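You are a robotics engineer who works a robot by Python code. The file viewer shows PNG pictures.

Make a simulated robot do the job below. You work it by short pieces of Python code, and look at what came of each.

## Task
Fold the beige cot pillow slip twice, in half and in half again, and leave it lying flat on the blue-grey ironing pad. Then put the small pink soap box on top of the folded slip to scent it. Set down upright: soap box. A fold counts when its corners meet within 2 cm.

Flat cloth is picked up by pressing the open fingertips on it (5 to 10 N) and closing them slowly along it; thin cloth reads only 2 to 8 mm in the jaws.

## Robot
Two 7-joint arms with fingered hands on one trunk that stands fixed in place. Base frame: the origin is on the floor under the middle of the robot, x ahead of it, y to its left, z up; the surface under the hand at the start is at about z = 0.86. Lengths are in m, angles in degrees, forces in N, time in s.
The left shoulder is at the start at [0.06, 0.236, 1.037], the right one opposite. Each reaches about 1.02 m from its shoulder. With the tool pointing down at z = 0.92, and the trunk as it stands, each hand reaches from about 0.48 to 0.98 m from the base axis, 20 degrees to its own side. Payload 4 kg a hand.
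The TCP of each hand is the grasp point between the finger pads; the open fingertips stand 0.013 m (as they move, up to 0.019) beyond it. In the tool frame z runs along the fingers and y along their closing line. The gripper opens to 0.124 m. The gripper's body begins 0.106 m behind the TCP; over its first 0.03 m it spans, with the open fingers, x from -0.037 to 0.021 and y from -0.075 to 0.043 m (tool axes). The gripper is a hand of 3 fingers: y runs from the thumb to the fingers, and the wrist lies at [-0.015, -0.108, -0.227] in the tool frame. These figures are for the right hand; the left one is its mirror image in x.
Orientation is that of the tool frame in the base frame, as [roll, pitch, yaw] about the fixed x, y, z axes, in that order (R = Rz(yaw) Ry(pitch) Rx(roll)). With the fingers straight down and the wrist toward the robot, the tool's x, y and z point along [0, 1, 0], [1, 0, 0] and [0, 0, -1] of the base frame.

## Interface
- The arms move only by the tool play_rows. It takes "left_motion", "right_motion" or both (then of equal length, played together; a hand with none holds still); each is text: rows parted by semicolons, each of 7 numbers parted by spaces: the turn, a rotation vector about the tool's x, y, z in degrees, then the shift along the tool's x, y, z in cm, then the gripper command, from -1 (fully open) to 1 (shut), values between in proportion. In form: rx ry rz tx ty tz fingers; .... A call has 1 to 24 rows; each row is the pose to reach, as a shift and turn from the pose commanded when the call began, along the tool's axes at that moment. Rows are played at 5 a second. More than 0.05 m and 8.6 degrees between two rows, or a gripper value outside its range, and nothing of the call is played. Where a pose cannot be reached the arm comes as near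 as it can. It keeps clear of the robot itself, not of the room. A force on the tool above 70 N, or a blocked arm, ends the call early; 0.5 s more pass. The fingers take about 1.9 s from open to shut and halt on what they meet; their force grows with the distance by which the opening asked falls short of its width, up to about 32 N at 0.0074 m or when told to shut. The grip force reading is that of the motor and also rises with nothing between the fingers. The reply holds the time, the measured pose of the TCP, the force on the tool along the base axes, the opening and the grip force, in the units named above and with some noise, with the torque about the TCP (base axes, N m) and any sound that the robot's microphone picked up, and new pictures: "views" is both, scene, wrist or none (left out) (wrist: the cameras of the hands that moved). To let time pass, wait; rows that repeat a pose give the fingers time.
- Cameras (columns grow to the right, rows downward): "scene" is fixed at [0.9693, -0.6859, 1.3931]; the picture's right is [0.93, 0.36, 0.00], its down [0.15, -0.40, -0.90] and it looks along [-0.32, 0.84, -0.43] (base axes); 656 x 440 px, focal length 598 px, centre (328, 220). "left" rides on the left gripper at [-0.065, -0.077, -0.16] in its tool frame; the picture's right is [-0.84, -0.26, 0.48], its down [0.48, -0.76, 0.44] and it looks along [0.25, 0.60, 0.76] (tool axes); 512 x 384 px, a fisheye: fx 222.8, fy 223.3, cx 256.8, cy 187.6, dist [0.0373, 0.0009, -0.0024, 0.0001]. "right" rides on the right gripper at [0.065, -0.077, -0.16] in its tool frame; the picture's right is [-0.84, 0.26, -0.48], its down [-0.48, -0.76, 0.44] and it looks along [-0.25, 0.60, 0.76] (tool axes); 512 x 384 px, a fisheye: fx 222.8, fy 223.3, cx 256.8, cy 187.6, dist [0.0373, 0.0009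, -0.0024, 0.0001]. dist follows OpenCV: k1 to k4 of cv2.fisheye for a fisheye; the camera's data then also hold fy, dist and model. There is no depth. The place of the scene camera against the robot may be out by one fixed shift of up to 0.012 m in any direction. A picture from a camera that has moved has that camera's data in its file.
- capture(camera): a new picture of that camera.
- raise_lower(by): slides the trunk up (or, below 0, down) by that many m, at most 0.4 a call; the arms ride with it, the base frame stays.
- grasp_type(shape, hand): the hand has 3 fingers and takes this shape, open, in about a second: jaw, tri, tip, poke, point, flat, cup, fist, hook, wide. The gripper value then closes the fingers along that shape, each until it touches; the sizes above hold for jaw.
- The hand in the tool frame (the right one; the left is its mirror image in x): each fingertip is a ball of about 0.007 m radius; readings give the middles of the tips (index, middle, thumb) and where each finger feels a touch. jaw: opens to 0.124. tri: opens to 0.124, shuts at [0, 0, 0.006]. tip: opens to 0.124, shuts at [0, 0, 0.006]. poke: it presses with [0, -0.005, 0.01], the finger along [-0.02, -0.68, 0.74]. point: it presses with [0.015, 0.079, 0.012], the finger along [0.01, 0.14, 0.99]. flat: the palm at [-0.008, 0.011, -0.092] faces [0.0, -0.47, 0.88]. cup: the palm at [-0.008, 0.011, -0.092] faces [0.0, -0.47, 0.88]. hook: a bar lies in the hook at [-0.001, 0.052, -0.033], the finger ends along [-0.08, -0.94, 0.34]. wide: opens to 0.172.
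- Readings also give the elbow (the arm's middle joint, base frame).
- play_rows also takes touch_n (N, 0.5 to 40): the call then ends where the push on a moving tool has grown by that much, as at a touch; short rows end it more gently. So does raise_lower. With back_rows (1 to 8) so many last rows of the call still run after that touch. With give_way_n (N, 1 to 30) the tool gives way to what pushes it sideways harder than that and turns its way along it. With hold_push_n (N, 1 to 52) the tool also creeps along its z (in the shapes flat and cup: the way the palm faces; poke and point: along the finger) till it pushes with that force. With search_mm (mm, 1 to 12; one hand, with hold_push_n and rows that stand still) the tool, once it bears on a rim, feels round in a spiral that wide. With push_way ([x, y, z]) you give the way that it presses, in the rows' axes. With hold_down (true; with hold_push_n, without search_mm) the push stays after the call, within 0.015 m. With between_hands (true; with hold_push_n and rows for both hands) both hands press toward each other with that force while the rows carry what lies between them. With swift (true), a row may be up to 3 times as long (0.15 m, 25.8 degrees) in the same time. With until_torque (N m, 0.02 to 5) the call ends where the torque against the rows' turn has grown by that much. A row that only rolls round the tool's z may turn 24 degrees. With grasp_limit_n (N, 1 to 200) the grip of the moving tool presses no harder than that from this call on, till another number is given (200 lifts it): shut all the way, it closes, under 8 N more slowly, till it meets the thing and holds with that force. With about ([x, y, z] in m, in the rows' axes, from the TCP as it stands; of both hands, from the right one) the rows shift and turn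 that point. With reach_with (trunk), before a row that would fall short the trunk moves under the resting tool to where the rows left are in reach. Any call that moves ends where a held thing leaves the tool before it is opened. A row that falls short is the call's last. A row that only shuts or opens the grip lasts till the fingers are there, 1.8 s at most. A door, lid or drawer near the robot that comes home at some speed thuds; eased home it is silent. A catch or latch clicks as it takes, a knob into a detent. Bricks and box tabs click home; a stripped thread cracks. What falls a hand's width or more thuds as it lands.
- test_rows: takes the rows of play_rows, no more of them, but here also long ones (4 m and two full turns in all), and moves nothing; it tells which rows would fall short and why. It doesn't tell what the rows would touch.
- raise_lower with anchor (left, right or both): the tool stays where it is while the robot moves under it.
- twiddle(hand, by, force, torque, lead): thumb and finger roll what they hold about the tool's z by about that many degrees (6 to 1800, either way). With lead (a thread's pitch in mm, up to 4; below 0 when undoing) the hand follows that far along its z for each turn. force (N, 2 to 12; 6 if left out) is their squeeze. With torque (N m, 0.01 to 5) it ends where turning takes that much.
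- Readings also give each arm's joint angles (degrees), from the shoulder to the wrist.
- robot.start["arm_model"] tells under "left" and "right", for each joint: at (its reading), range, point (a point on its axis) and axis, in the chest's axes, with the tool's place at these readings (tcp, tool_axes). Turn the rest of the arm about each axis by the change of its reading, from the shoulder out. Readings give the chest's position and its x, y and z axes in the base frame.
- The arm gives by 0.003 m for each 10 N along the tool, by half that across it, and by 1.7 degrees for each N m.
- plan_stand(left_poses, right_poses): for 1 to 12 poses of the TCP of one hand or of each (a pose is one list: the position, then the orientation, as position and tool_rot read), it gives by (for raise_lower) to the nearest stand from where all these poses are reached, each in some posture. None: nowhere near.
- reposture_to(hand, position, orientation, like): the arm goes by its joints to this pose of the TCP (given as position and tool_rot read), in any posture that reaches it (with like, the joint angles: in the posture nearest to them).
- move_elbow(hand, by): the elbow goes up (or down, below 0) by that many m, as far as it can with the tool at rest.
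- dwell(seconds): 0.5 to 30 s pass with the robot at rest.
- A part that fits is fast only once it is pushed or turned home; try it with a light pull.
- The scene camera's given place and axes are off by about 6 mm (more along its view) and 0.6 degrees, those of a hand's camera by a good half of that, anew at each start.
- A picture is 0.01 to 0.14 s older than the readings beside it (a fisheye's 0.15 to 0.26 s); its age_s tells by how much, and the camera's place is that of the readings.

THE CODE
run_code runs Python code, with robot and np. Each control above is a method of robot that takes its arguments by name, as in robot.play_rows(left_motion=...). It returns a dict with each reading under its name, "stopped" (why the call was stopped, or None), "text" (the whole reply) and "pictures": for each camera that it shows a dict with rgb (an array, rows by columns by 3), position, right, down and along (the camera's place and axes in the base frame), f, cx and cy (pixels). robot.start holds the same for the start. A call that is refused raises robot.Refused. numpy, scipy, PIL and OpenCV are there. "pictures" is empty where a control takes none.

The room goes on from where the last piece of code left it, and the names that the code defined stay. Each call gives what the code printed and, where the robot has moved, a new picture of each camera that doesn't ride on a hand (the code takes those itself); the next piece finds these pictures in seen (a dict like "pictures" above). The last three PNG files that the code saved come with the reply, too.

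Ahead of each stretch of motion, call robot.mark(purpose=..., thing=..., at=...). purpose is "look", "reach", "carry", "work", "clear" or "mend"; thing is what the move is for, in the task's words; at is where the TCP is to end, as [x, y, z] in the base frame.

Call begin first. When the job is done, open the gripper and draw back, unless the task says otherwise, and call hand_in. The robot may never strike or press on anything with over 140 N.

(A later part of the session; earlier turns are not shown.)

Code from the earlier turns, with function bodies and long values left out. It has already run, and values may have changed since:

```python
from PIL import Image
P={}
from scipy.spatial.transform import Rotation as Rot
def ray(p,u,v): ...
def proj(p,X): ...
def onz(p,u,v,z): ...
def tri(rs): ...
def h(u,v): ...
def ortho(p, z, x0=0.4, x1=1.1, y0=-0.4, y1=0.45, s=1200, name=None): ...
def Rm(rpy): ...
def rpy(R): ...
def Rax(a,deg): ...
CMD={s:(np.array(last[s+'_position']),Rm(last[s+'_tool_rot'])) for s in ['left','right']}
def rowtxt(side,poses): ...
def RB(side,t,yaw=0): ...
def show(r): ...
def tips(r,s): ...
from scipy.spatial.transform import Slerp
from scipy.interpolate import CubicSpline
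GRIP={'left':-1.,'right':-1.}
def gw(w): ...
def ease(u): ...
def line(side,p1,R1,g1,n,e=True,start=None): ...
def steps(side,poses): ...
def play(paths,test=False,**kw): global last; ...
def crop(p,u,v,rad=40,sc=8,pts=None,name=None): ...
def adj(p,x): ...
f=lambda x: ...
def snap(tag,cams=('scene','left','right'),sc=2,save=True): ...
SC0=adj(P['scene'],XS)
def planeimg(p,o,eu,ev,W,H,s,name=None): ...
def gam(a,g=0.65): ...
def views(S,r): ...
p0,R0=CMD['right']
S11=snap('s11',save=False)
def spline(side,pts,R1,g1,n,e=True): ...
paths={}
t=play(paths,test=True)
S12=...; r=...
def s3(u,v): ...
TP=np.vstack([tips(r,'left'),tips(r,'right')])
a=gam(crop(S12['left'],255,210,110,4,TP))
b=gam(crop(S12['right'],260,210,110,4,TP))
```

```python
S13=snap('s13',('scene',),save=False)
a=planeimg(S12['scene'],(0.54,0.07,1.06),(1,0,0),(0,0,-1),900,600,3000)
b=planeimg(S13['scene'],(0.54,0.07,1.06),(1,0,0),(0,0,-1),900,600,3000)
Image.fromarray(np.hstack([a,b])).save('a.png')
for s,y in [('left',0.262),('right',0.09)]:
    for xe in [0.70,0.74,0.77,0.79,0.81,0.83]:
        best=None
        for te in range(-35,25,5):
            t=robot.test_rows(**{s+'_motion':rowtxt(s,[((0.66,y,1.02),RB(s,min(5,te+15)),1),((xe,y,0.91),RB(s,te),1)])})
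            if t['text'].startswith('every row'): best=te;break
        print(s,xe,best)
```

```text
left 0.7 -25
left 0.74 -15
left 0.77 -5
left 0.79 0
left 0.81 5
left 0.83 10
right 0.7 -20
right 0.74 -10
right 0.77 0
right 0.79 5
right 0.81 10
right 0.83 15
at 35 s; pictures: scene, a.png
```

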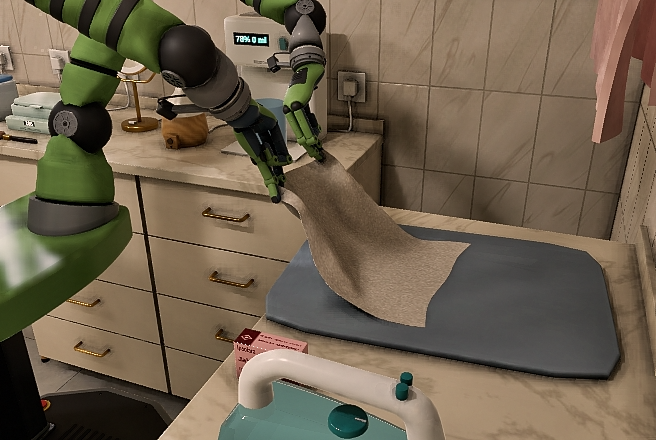

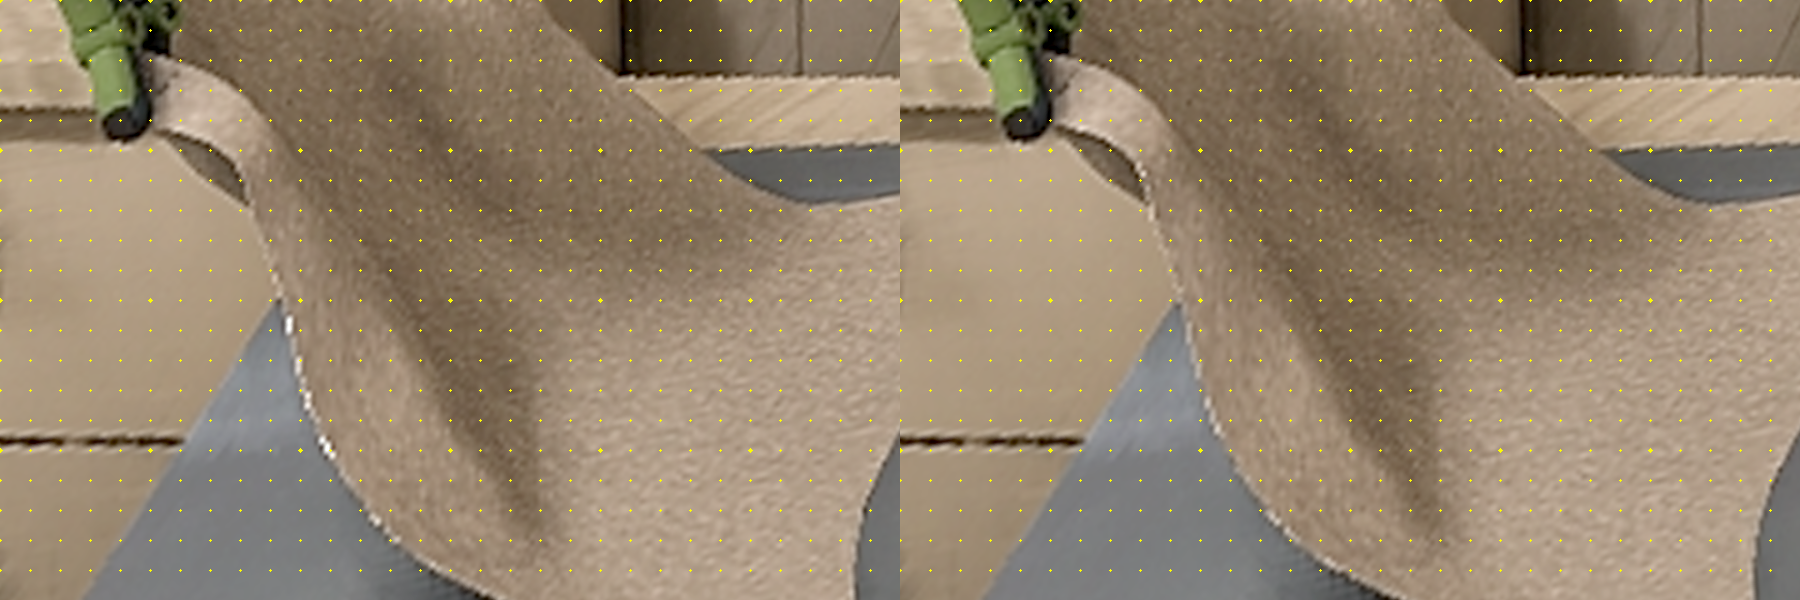

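```python
robot.mark(purpose='work',thing='beige cot pillow slip: first fold, near edge onto far edge',at=[0.81,0.091,0.895])
paths={}
for s,y,dx in [('left',0.2625,0.008),('right',0.091,-0.008)]:
    paths[s]=spline(s,[(0.62+dx*.4,y,1.025),(0.665+dx*.8,y,1.012),(0.72+dx,y,0.988),(0.762+dx,y,0.955)],RB(s,-1),1.0,16)
t=play(paths,test=True)
if t['text'].startswith('every row'):
    r=play(paths); show(r)
    print(tips(r,'left').round(4),tips(r,'right').round(4))
    S14=snap('s14')
```

```text
{'left': (np.float64(0.0175), np.float64(1.92)), 'right': (np.float64(0.0162), np.float64(1.92))}
every row is in reach
left fingertips at the last pose, as now bent (base frame): [[0.77, 0.256, 0.952], [0.78, 0.264, 1.023], [0.77, 0.272, 0.949]]
right fingertips at the last pose, as now bent (base frame): [[0.754, 0.091, 0.949], [0.764, 0.086, 1.024], [0.754, 0.073, 0.946]]
t 38.6 stopped None
left [0.7705, 0.2616, 0.9549] [-180.0, 0.6, -0.1] F [-0.4, 0.6, 0.1] w 0.0029 g 6.8
    tips [[-0.0001, 0.0065, 0.0044], [0.0084, -0.0021, -0.0682], [0.0002, -0.0103, 0.0071]] q [7.0, 57.0, 3.5, 39.0, 13.9, 86.1, -96.1] elb [0.4145, 0.3374, 1.1939]
right [0.7547, 0.092, 0.9537] [179.8, -0.8, -180.0] F [-0.2, 0.2, -0.2] w 0.0046 g 7.3
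    tips [[0.001, 0.0007, 0.0052], [-0.0082, -0.004, -0.0696], [0.0012, -0.0181, 0.0079]] q [-30.3, 72.0, -39.2, 34.9, -125.0, -78.7, 95.9] elb [0.4075, -0.1039, 1.1844]
[[0.7703 0.2551 0.9505]
 [0.7796 0.2637 1.023 ]
 [0.7706 0.2719 0.9478]] [[0.7536 0.0927 0.9485]
 [0.7639 0.0878 1.0232]
 [0.7534 0.0739 0.9458]]
at 39 s; pictures: scene, s14_scene.png, s14_left.png, s14_right.png
```

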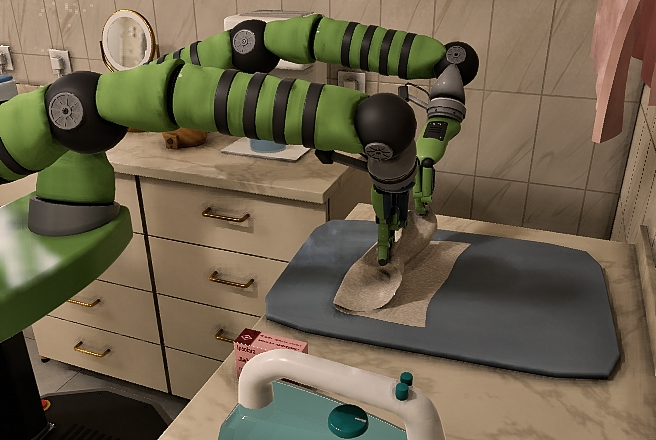

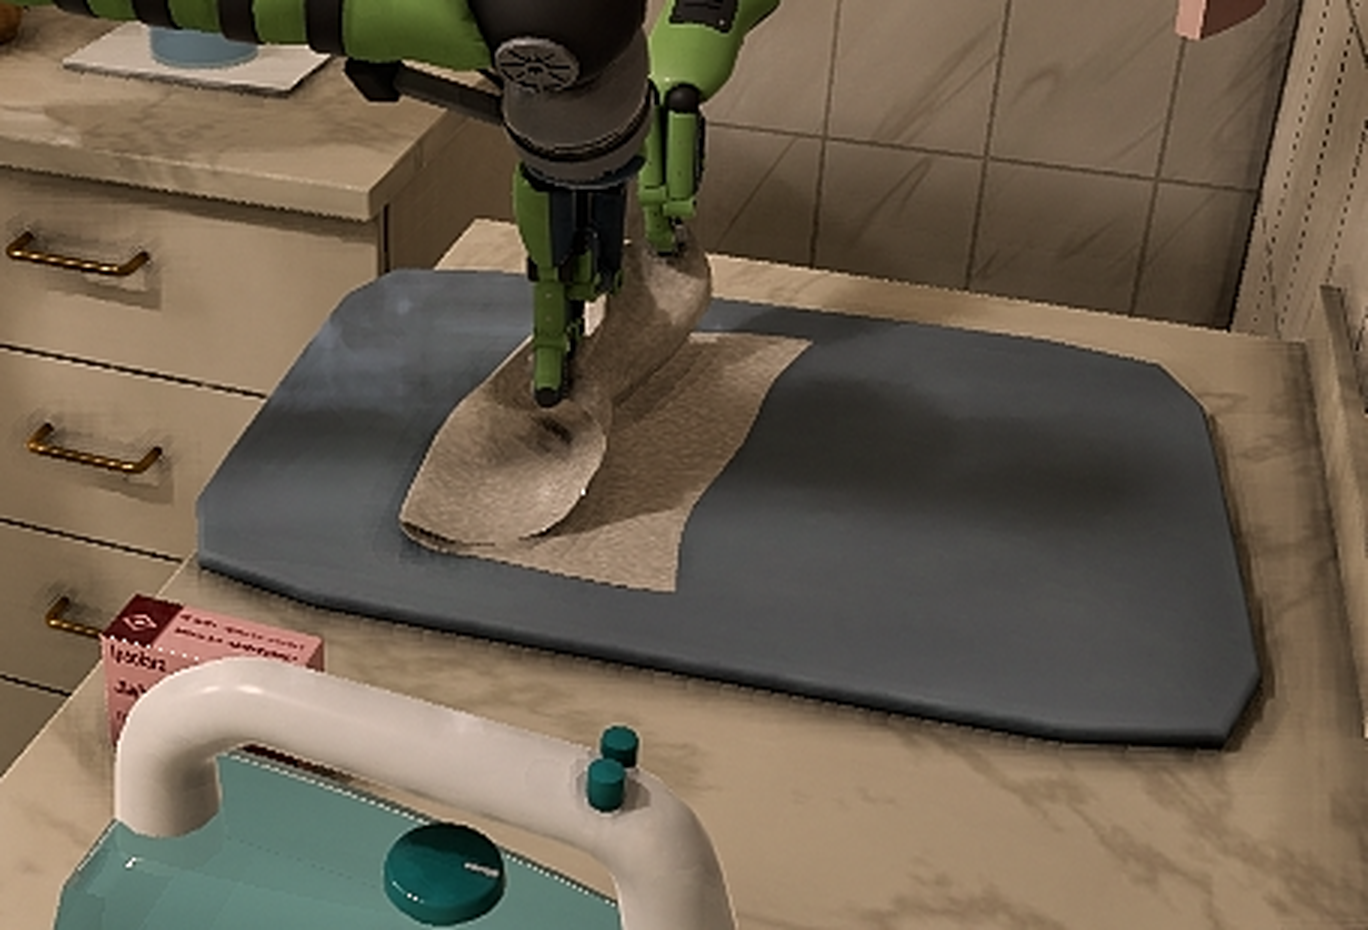

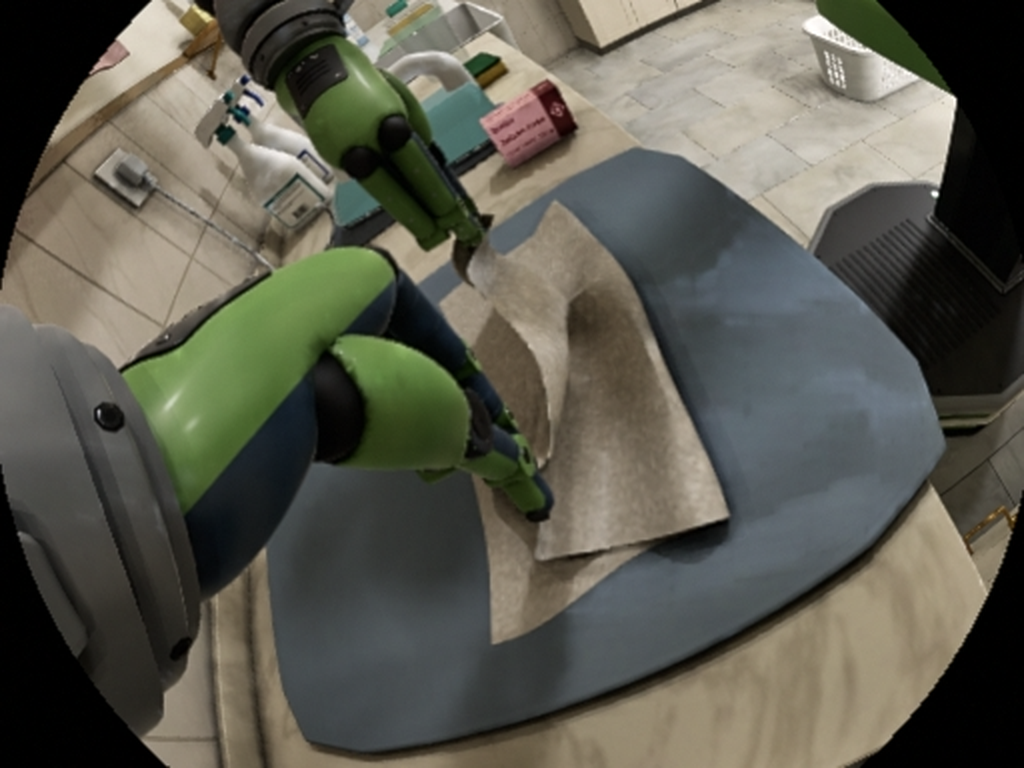

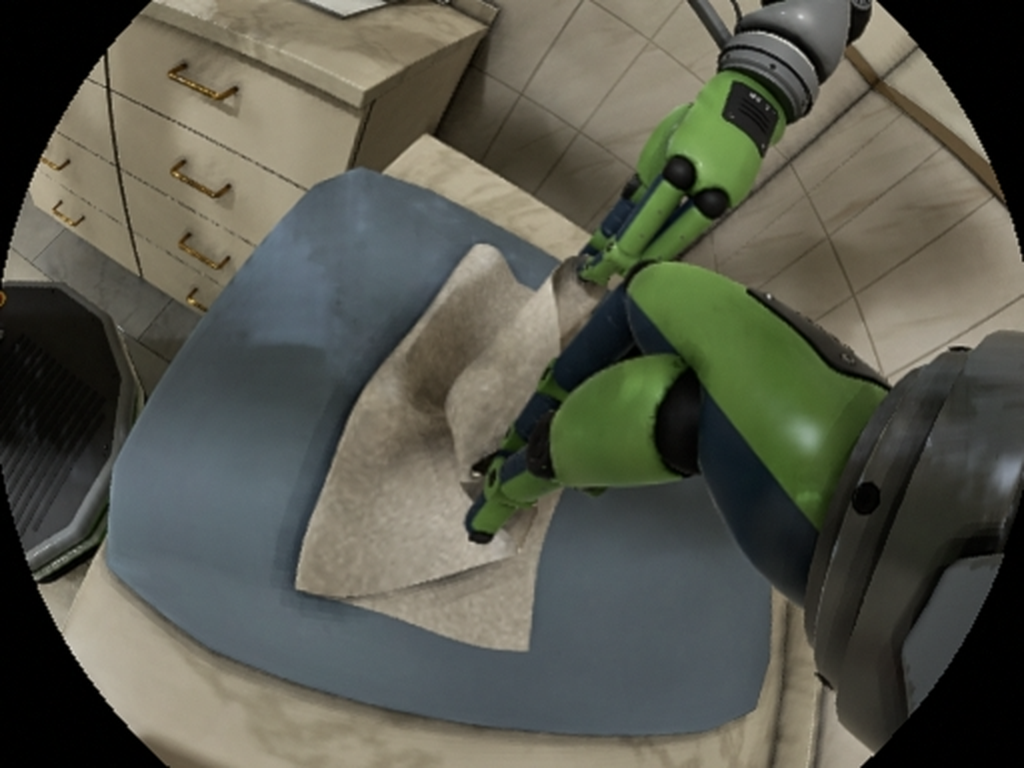

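```python
TP=np.vstack([tips(r,'left'),tips(r,'right')])
ims=[ortho(S14[k],0.876,0.6,0.92,-0.02,0.36,1700) for k in ['left','right','scene']]
Image.fromarray(gam(np.hstack(ims),0.8)).save('a.png')
Image.fromarray(gam(crop(S14['scene'],400,262,72,7,TP),0.8)).save('b.png')
a=gam(crop(S14['left'],275,205,110,4,TP));b=gam(crop(S14['right'],245,215,110,4,TP))
Image.fromarray(np.hstack([a,b])).save('c.png')
```

```text
at 39 s; pictures: a.png, b.png, c.png
```

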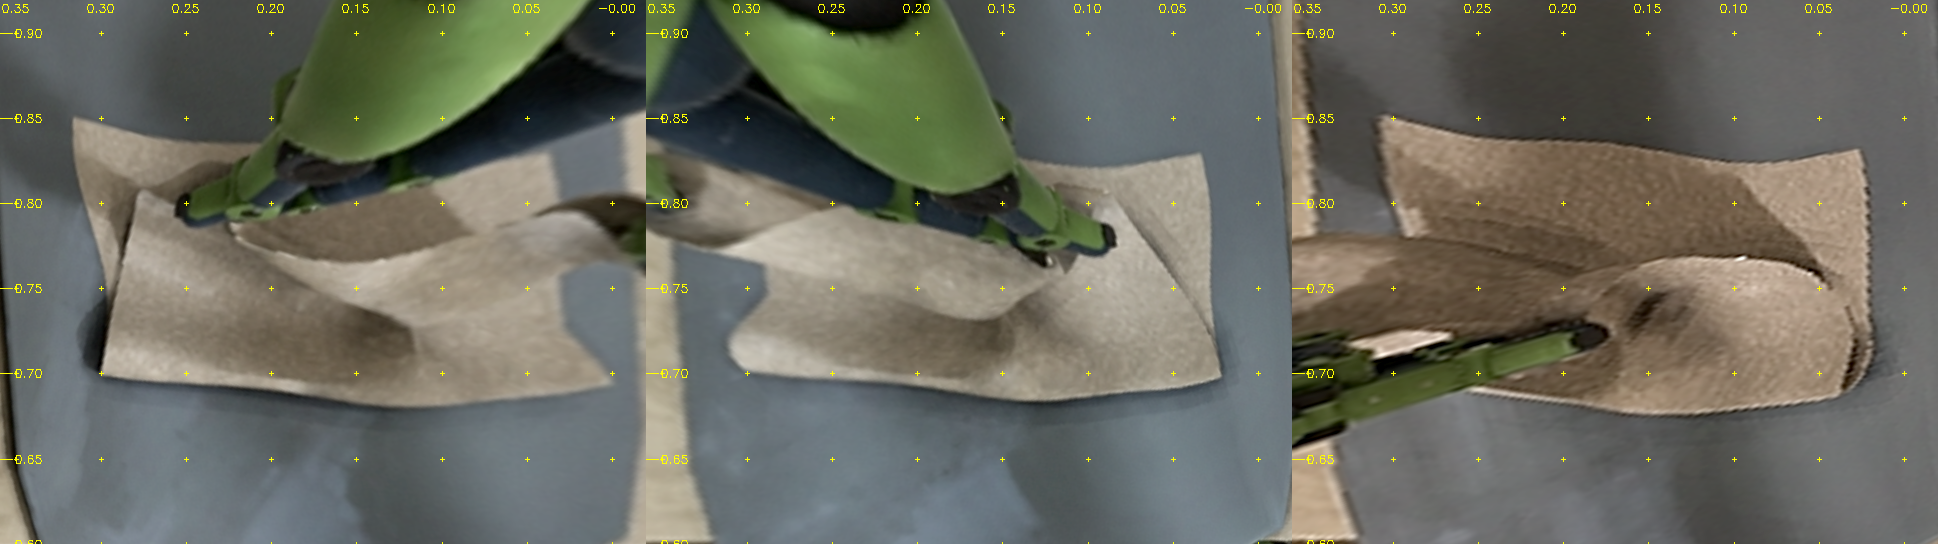

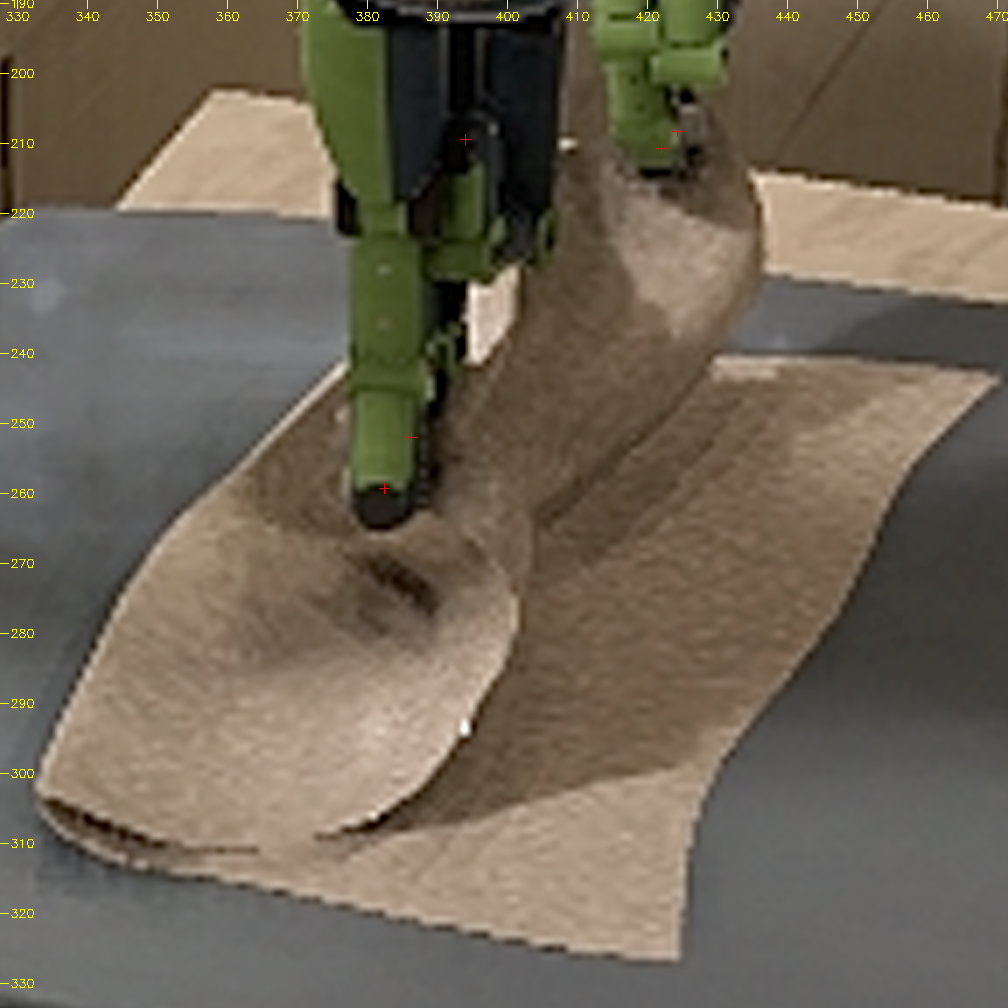

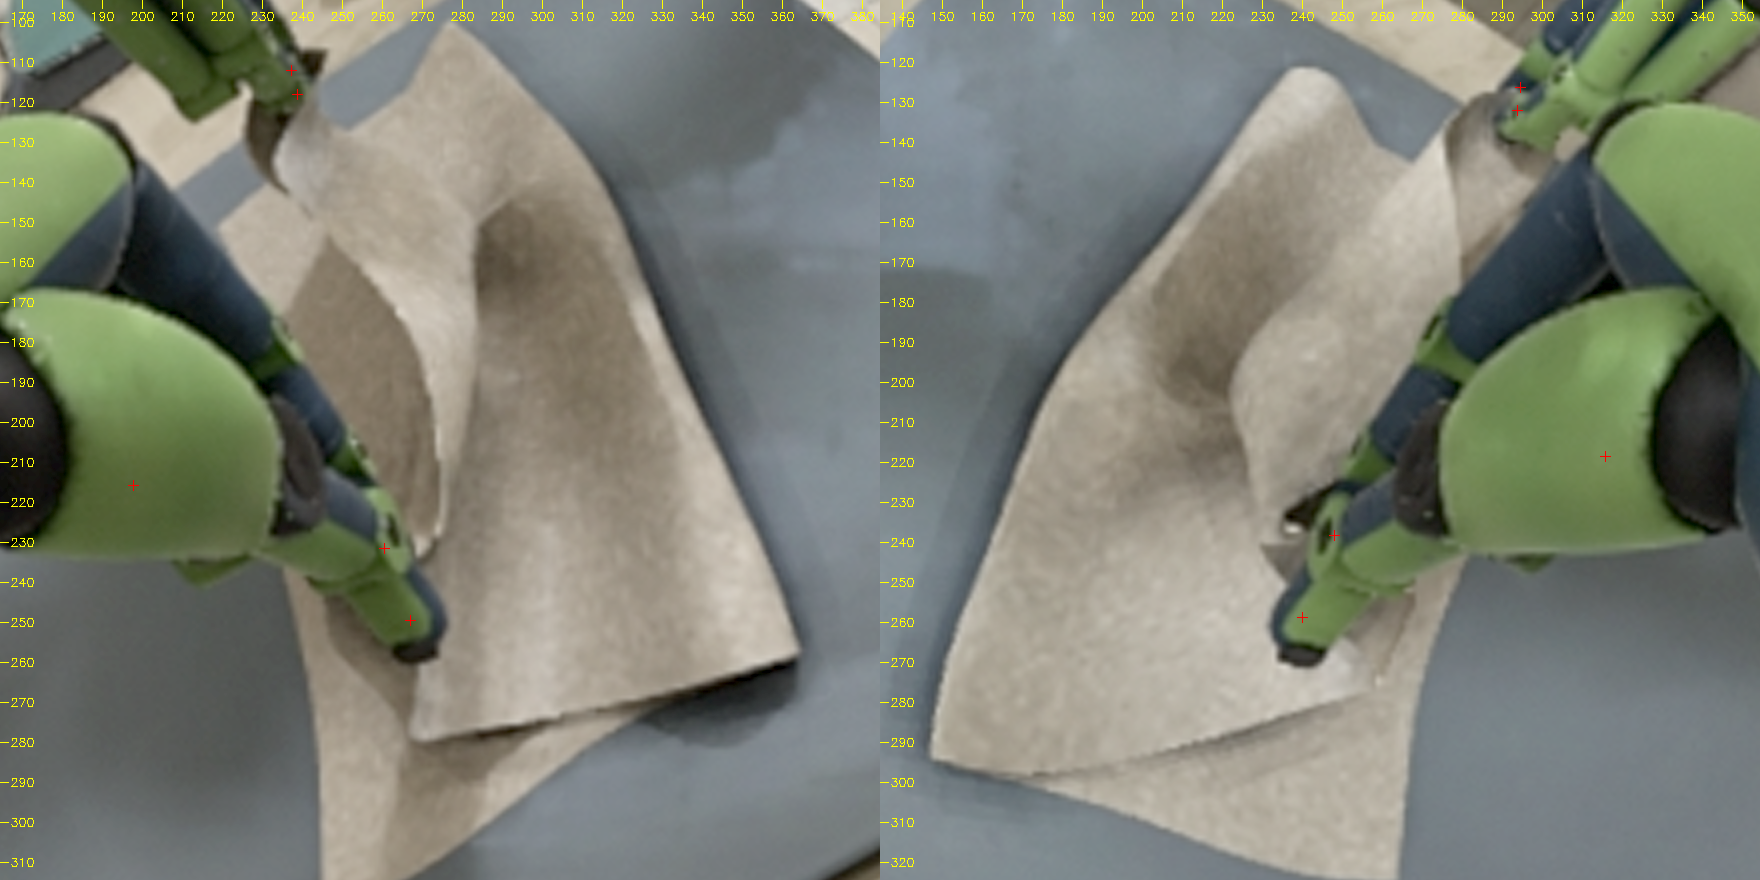

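```python
print('towel',tri([ray(SC0,597,143),ray(P['right'],*h(763,150))]))
robot.mark(purpose='mend',thing='beige cot pillow slip: lift it clear to lay the first fold from the other side',at=[0.60,0.089,1.21])
paths={}
for s,y in [('left',0.261),('right',0.086)]:
    paths[s]=spline(s,[(0.715,y,1.02),(0.65,y,1.12),(0.60,y,1.208)],RB(s,8),1.0,20)
t=play(paths,test=True)
if t['text'].startswith('every row'):
    r=play(paths); show(r)
    print(tips(r,'left').round(4),tips(r,'right').round(4))
    S15=snap('s15')
```

```text
towel (array([ 0.99080269, -0.26318398,  1.25762059]), [np.float64(0.0004221819134188386), np.float64(0.00042218191341817035)])
{'left': (np.float64(0.0204), np.float64(0.6)), 'right': (np.float64(0.0198), np.float64(0.6))}
every row is in reach
left fingertips at the last pose, as now bent (base frame): [[0.6, 0.254, 1.204], [0.599, 0.262, 1.277], [0.601, 0.27, 1.201]]
right fingertips at the last pose, as now bent (base frame): [[0.6, 0.085, 1.202], [0.599, 0.081, 1.277], [0.601, 0.067, 1.199]]
t 43.2 stopped None
left [0.5997, 0.26, 1.2084] [-179.9, -8.0, 0.0] F [0.3, -0.1, -0.2] w 0.0029 g 6.8
    tips [[-0.0001, 0.0065, 0.0044], [0.0084, -0.0021, -0.0682], [0.0002, -0.0103, 0.0071]] q [2.3, 16.6, 5.4, 71.8, 15.2, 84.3, -91.6] elb [0.2117, 0.363, 1.3827]
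right [0.602, 0.0855, 1.2067] [-179.9, 8.2, 179.9] F [-0.5, -0.6, -0.3] w 0.0046 g 6.9
    tips [[0.001, 0.0007, 0.0052], [-0.0082, -0.004, -0.0696], [0.0012, -0.0181, 0.0079]] q [-58.6, 39.2, -48.2, 65.8, -136.8, -75.3, 99.2] elb [0.2261, -0.133, 1.3846]
[[0.6002 0.2535 1.204 ]
 [0.5985 0.262  1.2771]
 [0.6009 0.2703 1.2014]] [[0.6018 0.0862 1.2014]
 [0.6002 0.0816 1.2768]
 [0.6019 0.0674 1.1987]]
at 45 s; pictures: scene, s15_scene.png, s15_left.png, s15_right.png
```

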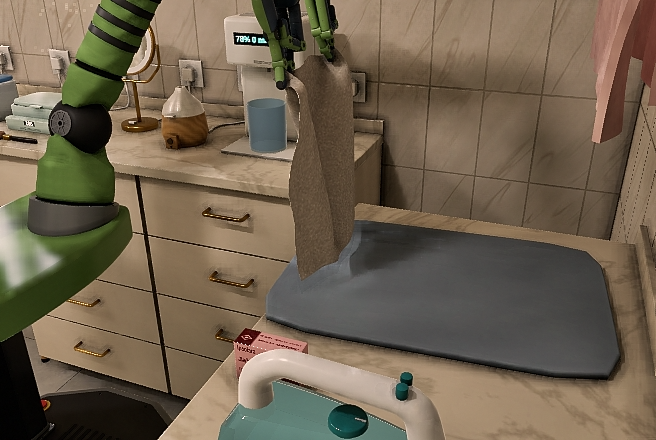

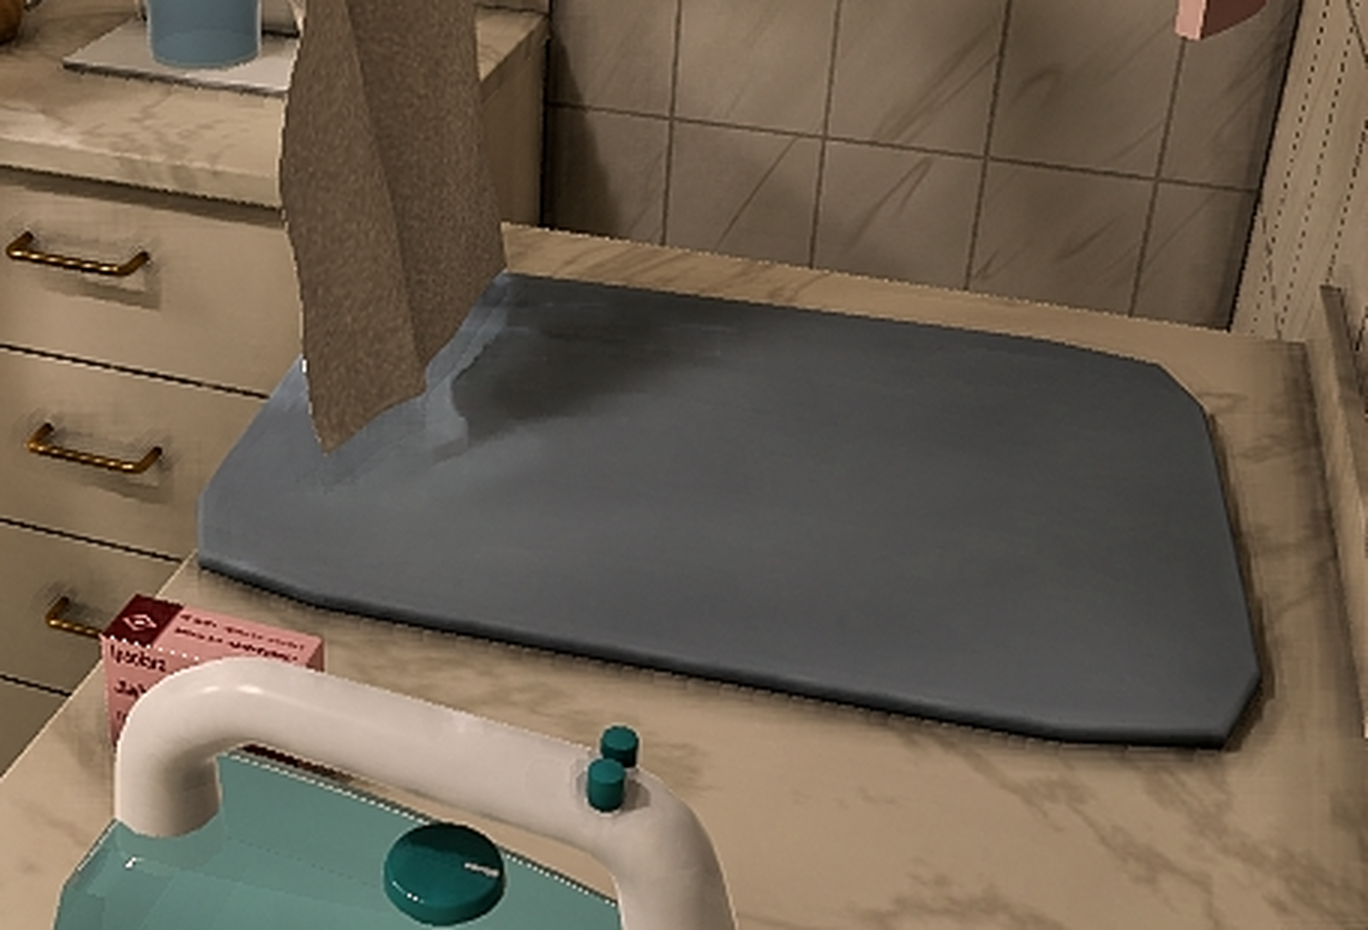

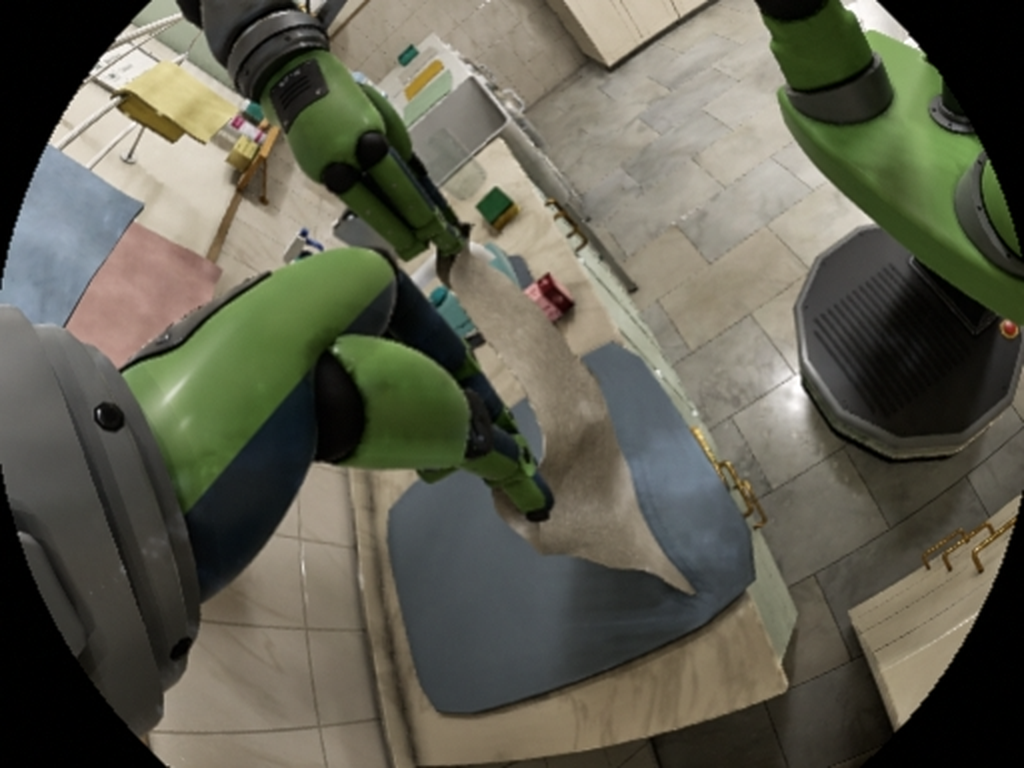

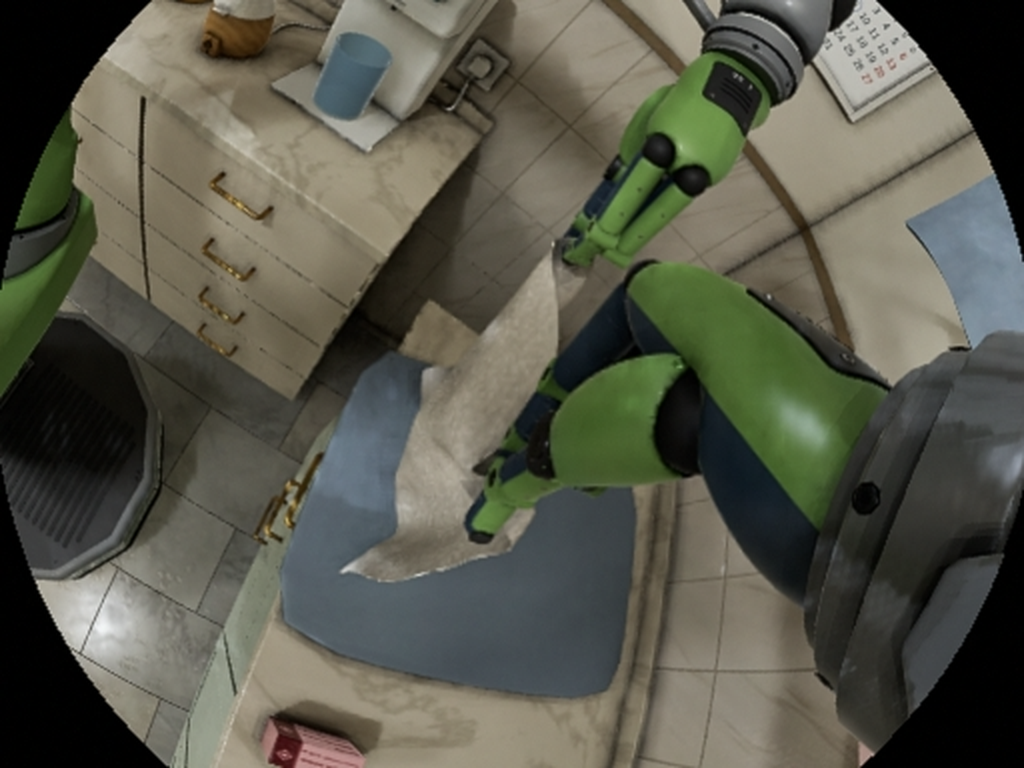

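```python
print('botR',tri([ray(S15['scene'],*s3(329,455)),ray(S15['right'],*h(340,572))]))
print('botL',tri([ray(S15['scene'],*s3(507,270)),ray(S15['left'],*h(694,594)),ray(S15['right'],*h(424,368))]))
```

```text
botR (array([0.63651859, 0.0561782 , 0.89058165]), [np.float64(0.004876723891847783), np.float64(0.004876723891847872)])
botL (array([0.63815027, 0.32263902, 0.88084714]), [np.float64(0.014755946949090807), np.float64(0.008399918737090579), np.float64(0.013257426026176342)])
at 45 s; pictures: none, as the robot has not moved
```

```python
robot.mark(purpose='work',thing='beige cot pillow slip: lay its free half flat on the ironing pad',at=[0.855,0.081,0.965])
paths={}
for s,y in [('left',0.256),('right',0.081)]:
    paths[s]=spline(s,[(0.622,y+0.002,1.186),(0.665,y,1.16),(0.728,y,1.112),(0.80,y,1.045),(0.843,y,0.99),(0.855,y,0.965)],RB(s,26),1.0,22)
t=play(paths,test=True)
if t['text'].startswith('every row'):
    r=play(paths); show(r)
    print(tips(r,'left').round(4),tips(r,'right').round(4))
    S16=snap('s16')
```

```text
{'left': (np.float64(0.0218), np.float64(1.09)), 'right': (np.float64(0.0218), np.float64(1.09))}
every row is in reach
left fingertips at the last pose, as now bent (base frame): [[0.857, 0.249, 0.962], [0.833, 0.257, 1.031], [0.858, 0.265, 0.96]]
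right fingertips at the last pose, as now bent (base frame): [[0.858, 0.081, 0.959], [0.833, 0.076, 1.031], [0.859, 0.063, 0.957]]
t 50.6 stopped None
left [0.8554, 0.2553, 0.9658] [-180.0, -26.1, 0.0] F [-0.7, 0.4, -0.2] w 0.0029 g 6.6
    tips [[-0.0001, 0.0065, 0.0044], [0.0084, -0.0021, -0.0682], [0.0002, -0.0103, 0.0071]] q [9.4, 52.2, 9.0, 49.7, 15.6, 59.5, -113.7] elb [0.3932, 0.3542, 1.2184]
right [0.8559, 0.0816, 0.9652] [180.0, 26.2, -179.9] F [0.6, 0.3, 1.1] w 0.0046 g 6.6
    tips [[0.001, 0.0007, 0.0052], [-0.0082, -0.004, -0.0696], [0.0012, -0.0181, 0.0079]] q [-31.3, 70.1, -39.8, 40.2, -122.2, -55.9, 75.4] elb [0.3998, -0.1068, 1.1984]
[[0.8572 0.2488 0.9618]
 [0.8329 0.2574 1.0307]
 [0.8587 0.2656 0.9595]] [[0.8573 0.0823 0.9601]
 [0.8325 0.0776 1.0313]
 [0.8583 0.0635 0.9576]]
at 51 s; pictures: scene, s16_scene.png, s16_left.png, s16_right.png
```

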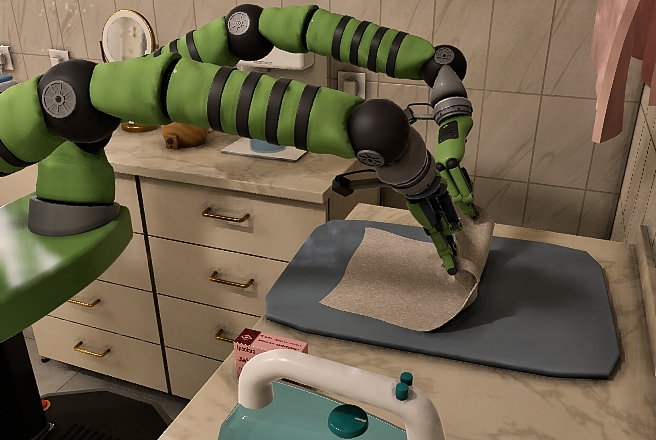

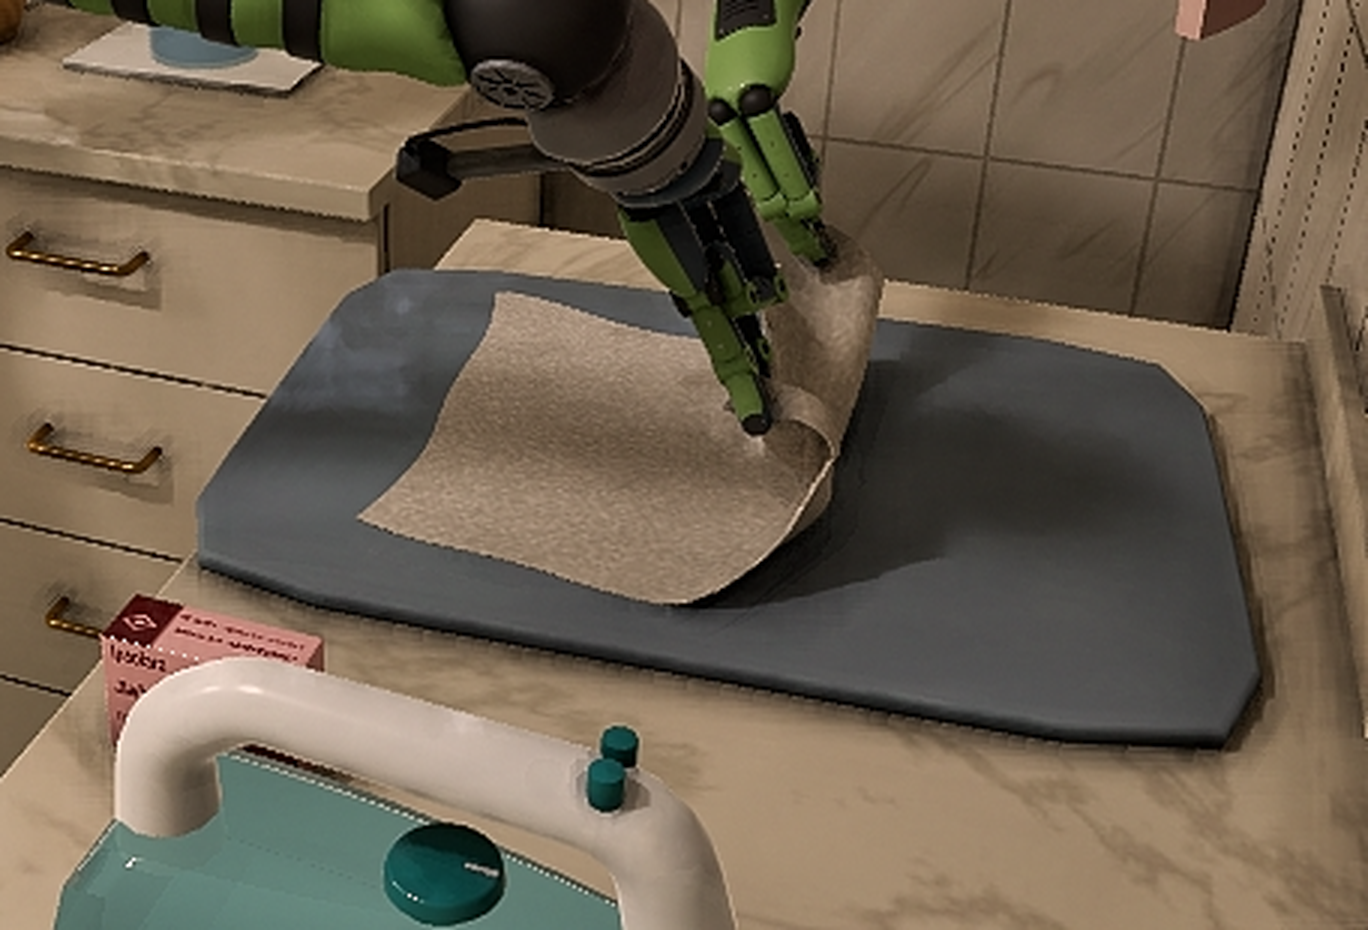

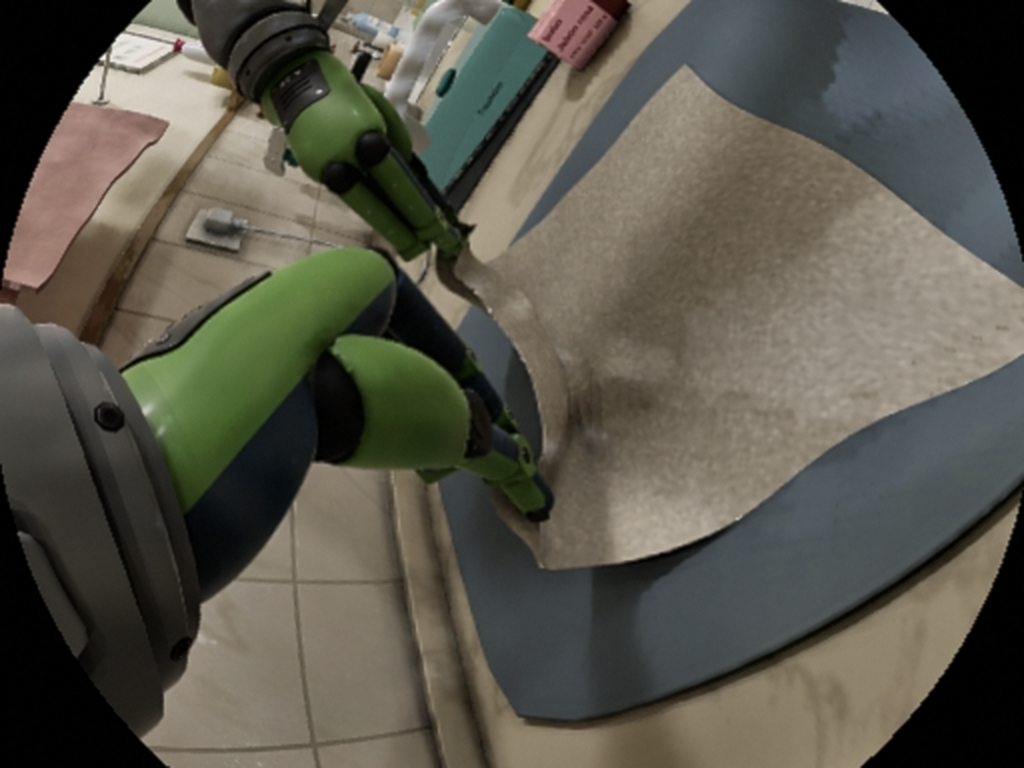

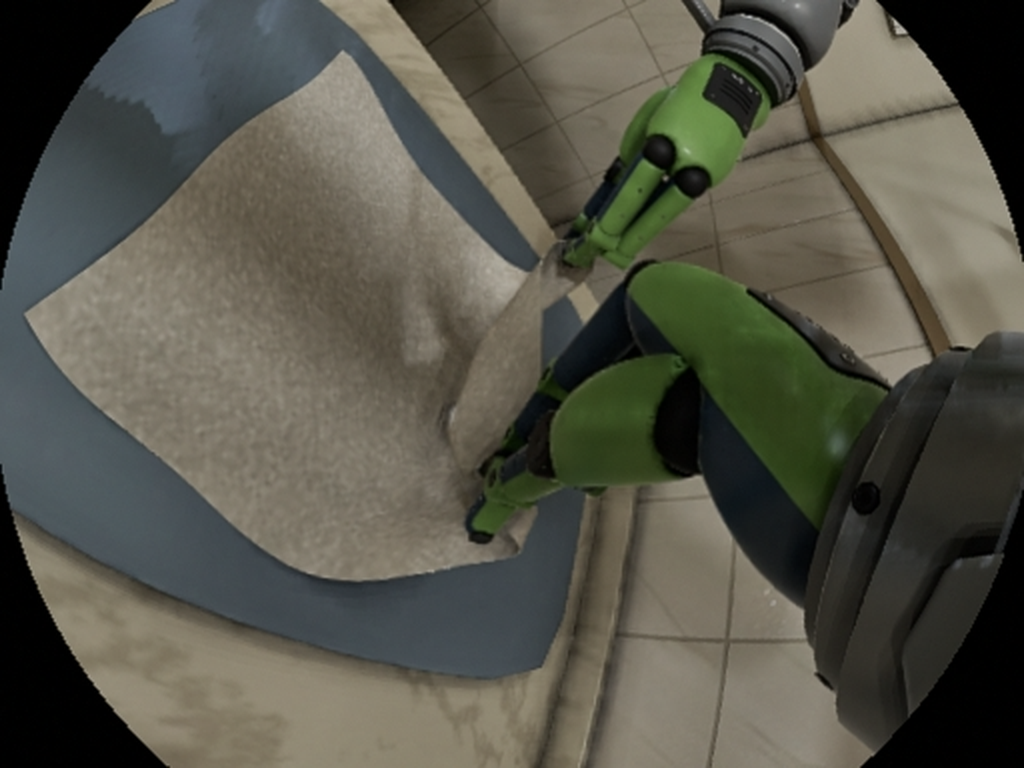

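```python
ims=[ortho(S16[k],0.872,0.6,0.95,-0.02,0.36,1700) for k in ['left','right','scene']]
Image.fromarray(gam(np.hstack(ims),0.8)).save('a.png')
print('R',onz(S16['scene'],*s3(356,517),0.872).round(4),onz(S16['right'],*h(24,315),0.872).round(4),onz(S16['left'],*h(685,64),0.872).round(4))
print('L',onz(S16['scene'],*s3(496,292),0.872).round(4),onz(S16['right'],*h(343,50),0.872).round(4))
```

```text
R [0.6641 0.0374 0.872 ] [0.672  0.0361 0.872 ] [0.6641 0.0318 0.872 ]
L [0.6499 0.312  0.872 ] [0.6578 0.3082 0.872 ]
at 51 s; pictures: a.png
```

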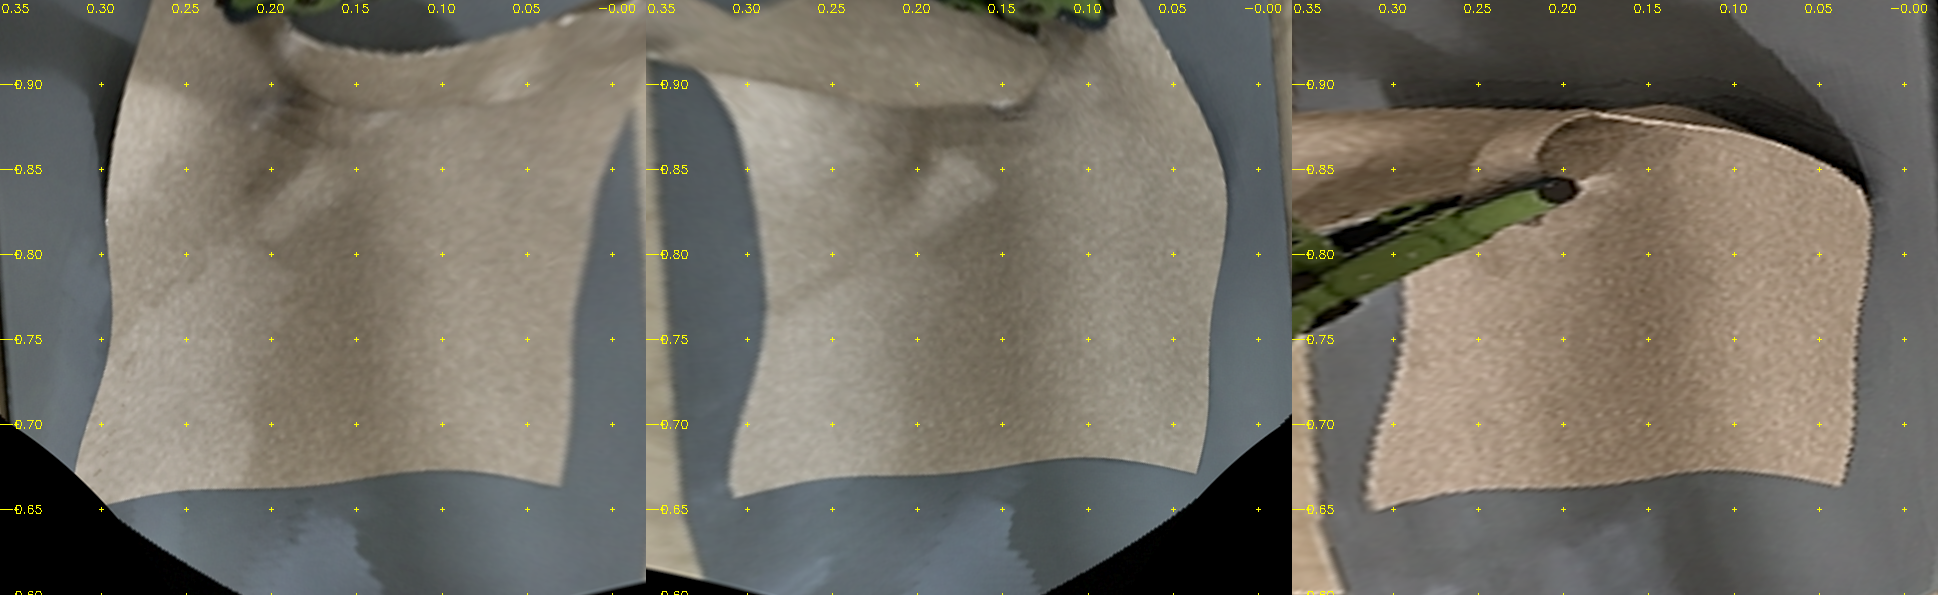

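```python
robot.mark(purpose='work',thing='beige cot pillow slip: first fold, held edge onto the lying edge',at=[0.683,0.089,0.892])
paths={}
for s,y,dx in [('left',0.2635,-0.006),('right',0.089,0.006)]:
    y0=CMD[s][0][1]
    paths[s]=spline(s,[(0.80+dx*.5,(y+y0)/2,0.967),(0.74+dx,y,0.947),(0.70+dx,y,0.92),(0.68+dx,y,0.902)],RB(s,36),1.0,18)
t=play(paths,test=True)
if t['text'].startswith('every row'):
    r=play(paths); show(r)
    print(tips(r,'left').round(4),tips(r,'right').round(4))
    S17=snap('s17')
```

```text
{'left': (np.float64(0.0149), np.float64(0.74)), 'right': (np.float64(0.0141), np.float64(0.74))}
every row is in reach
left fingertips at the last pose, as now bent (base frame): [[0.677, 0.256, 0.899], [0.641, 0.264, 0.963], [0.678, 0.272, 0.897]]
right fingertips at the last pose, as now bent (base frame): [[0.69, 0.089, 0.896], [0.653, 0.085, 0.962], [0.691, 0.071, 0.894]]
t 54.9 stopped None
left [0.6742, 0.2617, 0.9022] [-179.8, -36.0, 0.0] F [-0.2, -1.0, 0.4] w 0.0029 g 6.3
    tips [[-0.0001, 0.0065, 0.0044], [0.0084, -0.0021, -0.0682], [0.0002, -0.0103, 0.0071]] q [32.1, 28.6, 25.2, 108.8, 36.0, 24.4, -150.6] elb [0.2599, 0.449, 1.313]
right [0.6869, 0.089, 0.9018] [179.9, 35.9, 179.8] F [0.7, 0.5, -0.1] w 0.0046 g 7.0
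    tips [[0.001, 0.0007, 0.0052], [-0.0084, -0.0034, -0.0713], [0.0012, -0.0181, 0.0079]] q [-33.5, 44.5, -13.1, 100.7, -87.6, -14.5, 11.5] elb [0.3202, -0.1721, 1.3347]
[[0.6767 0.2552 0.8986]
 [0.6409 0.2636 0.9623]
 [0.6785 0.272  0.8966]] [[0.6891 0.0897 0.897 ]
 [0.6519 0.0856 0.9645]
 [0.6905 0.0709 0.8947]]
at 55 s; pictures: scene, s17_scene.png, s17_left.png, s17_right.png
```

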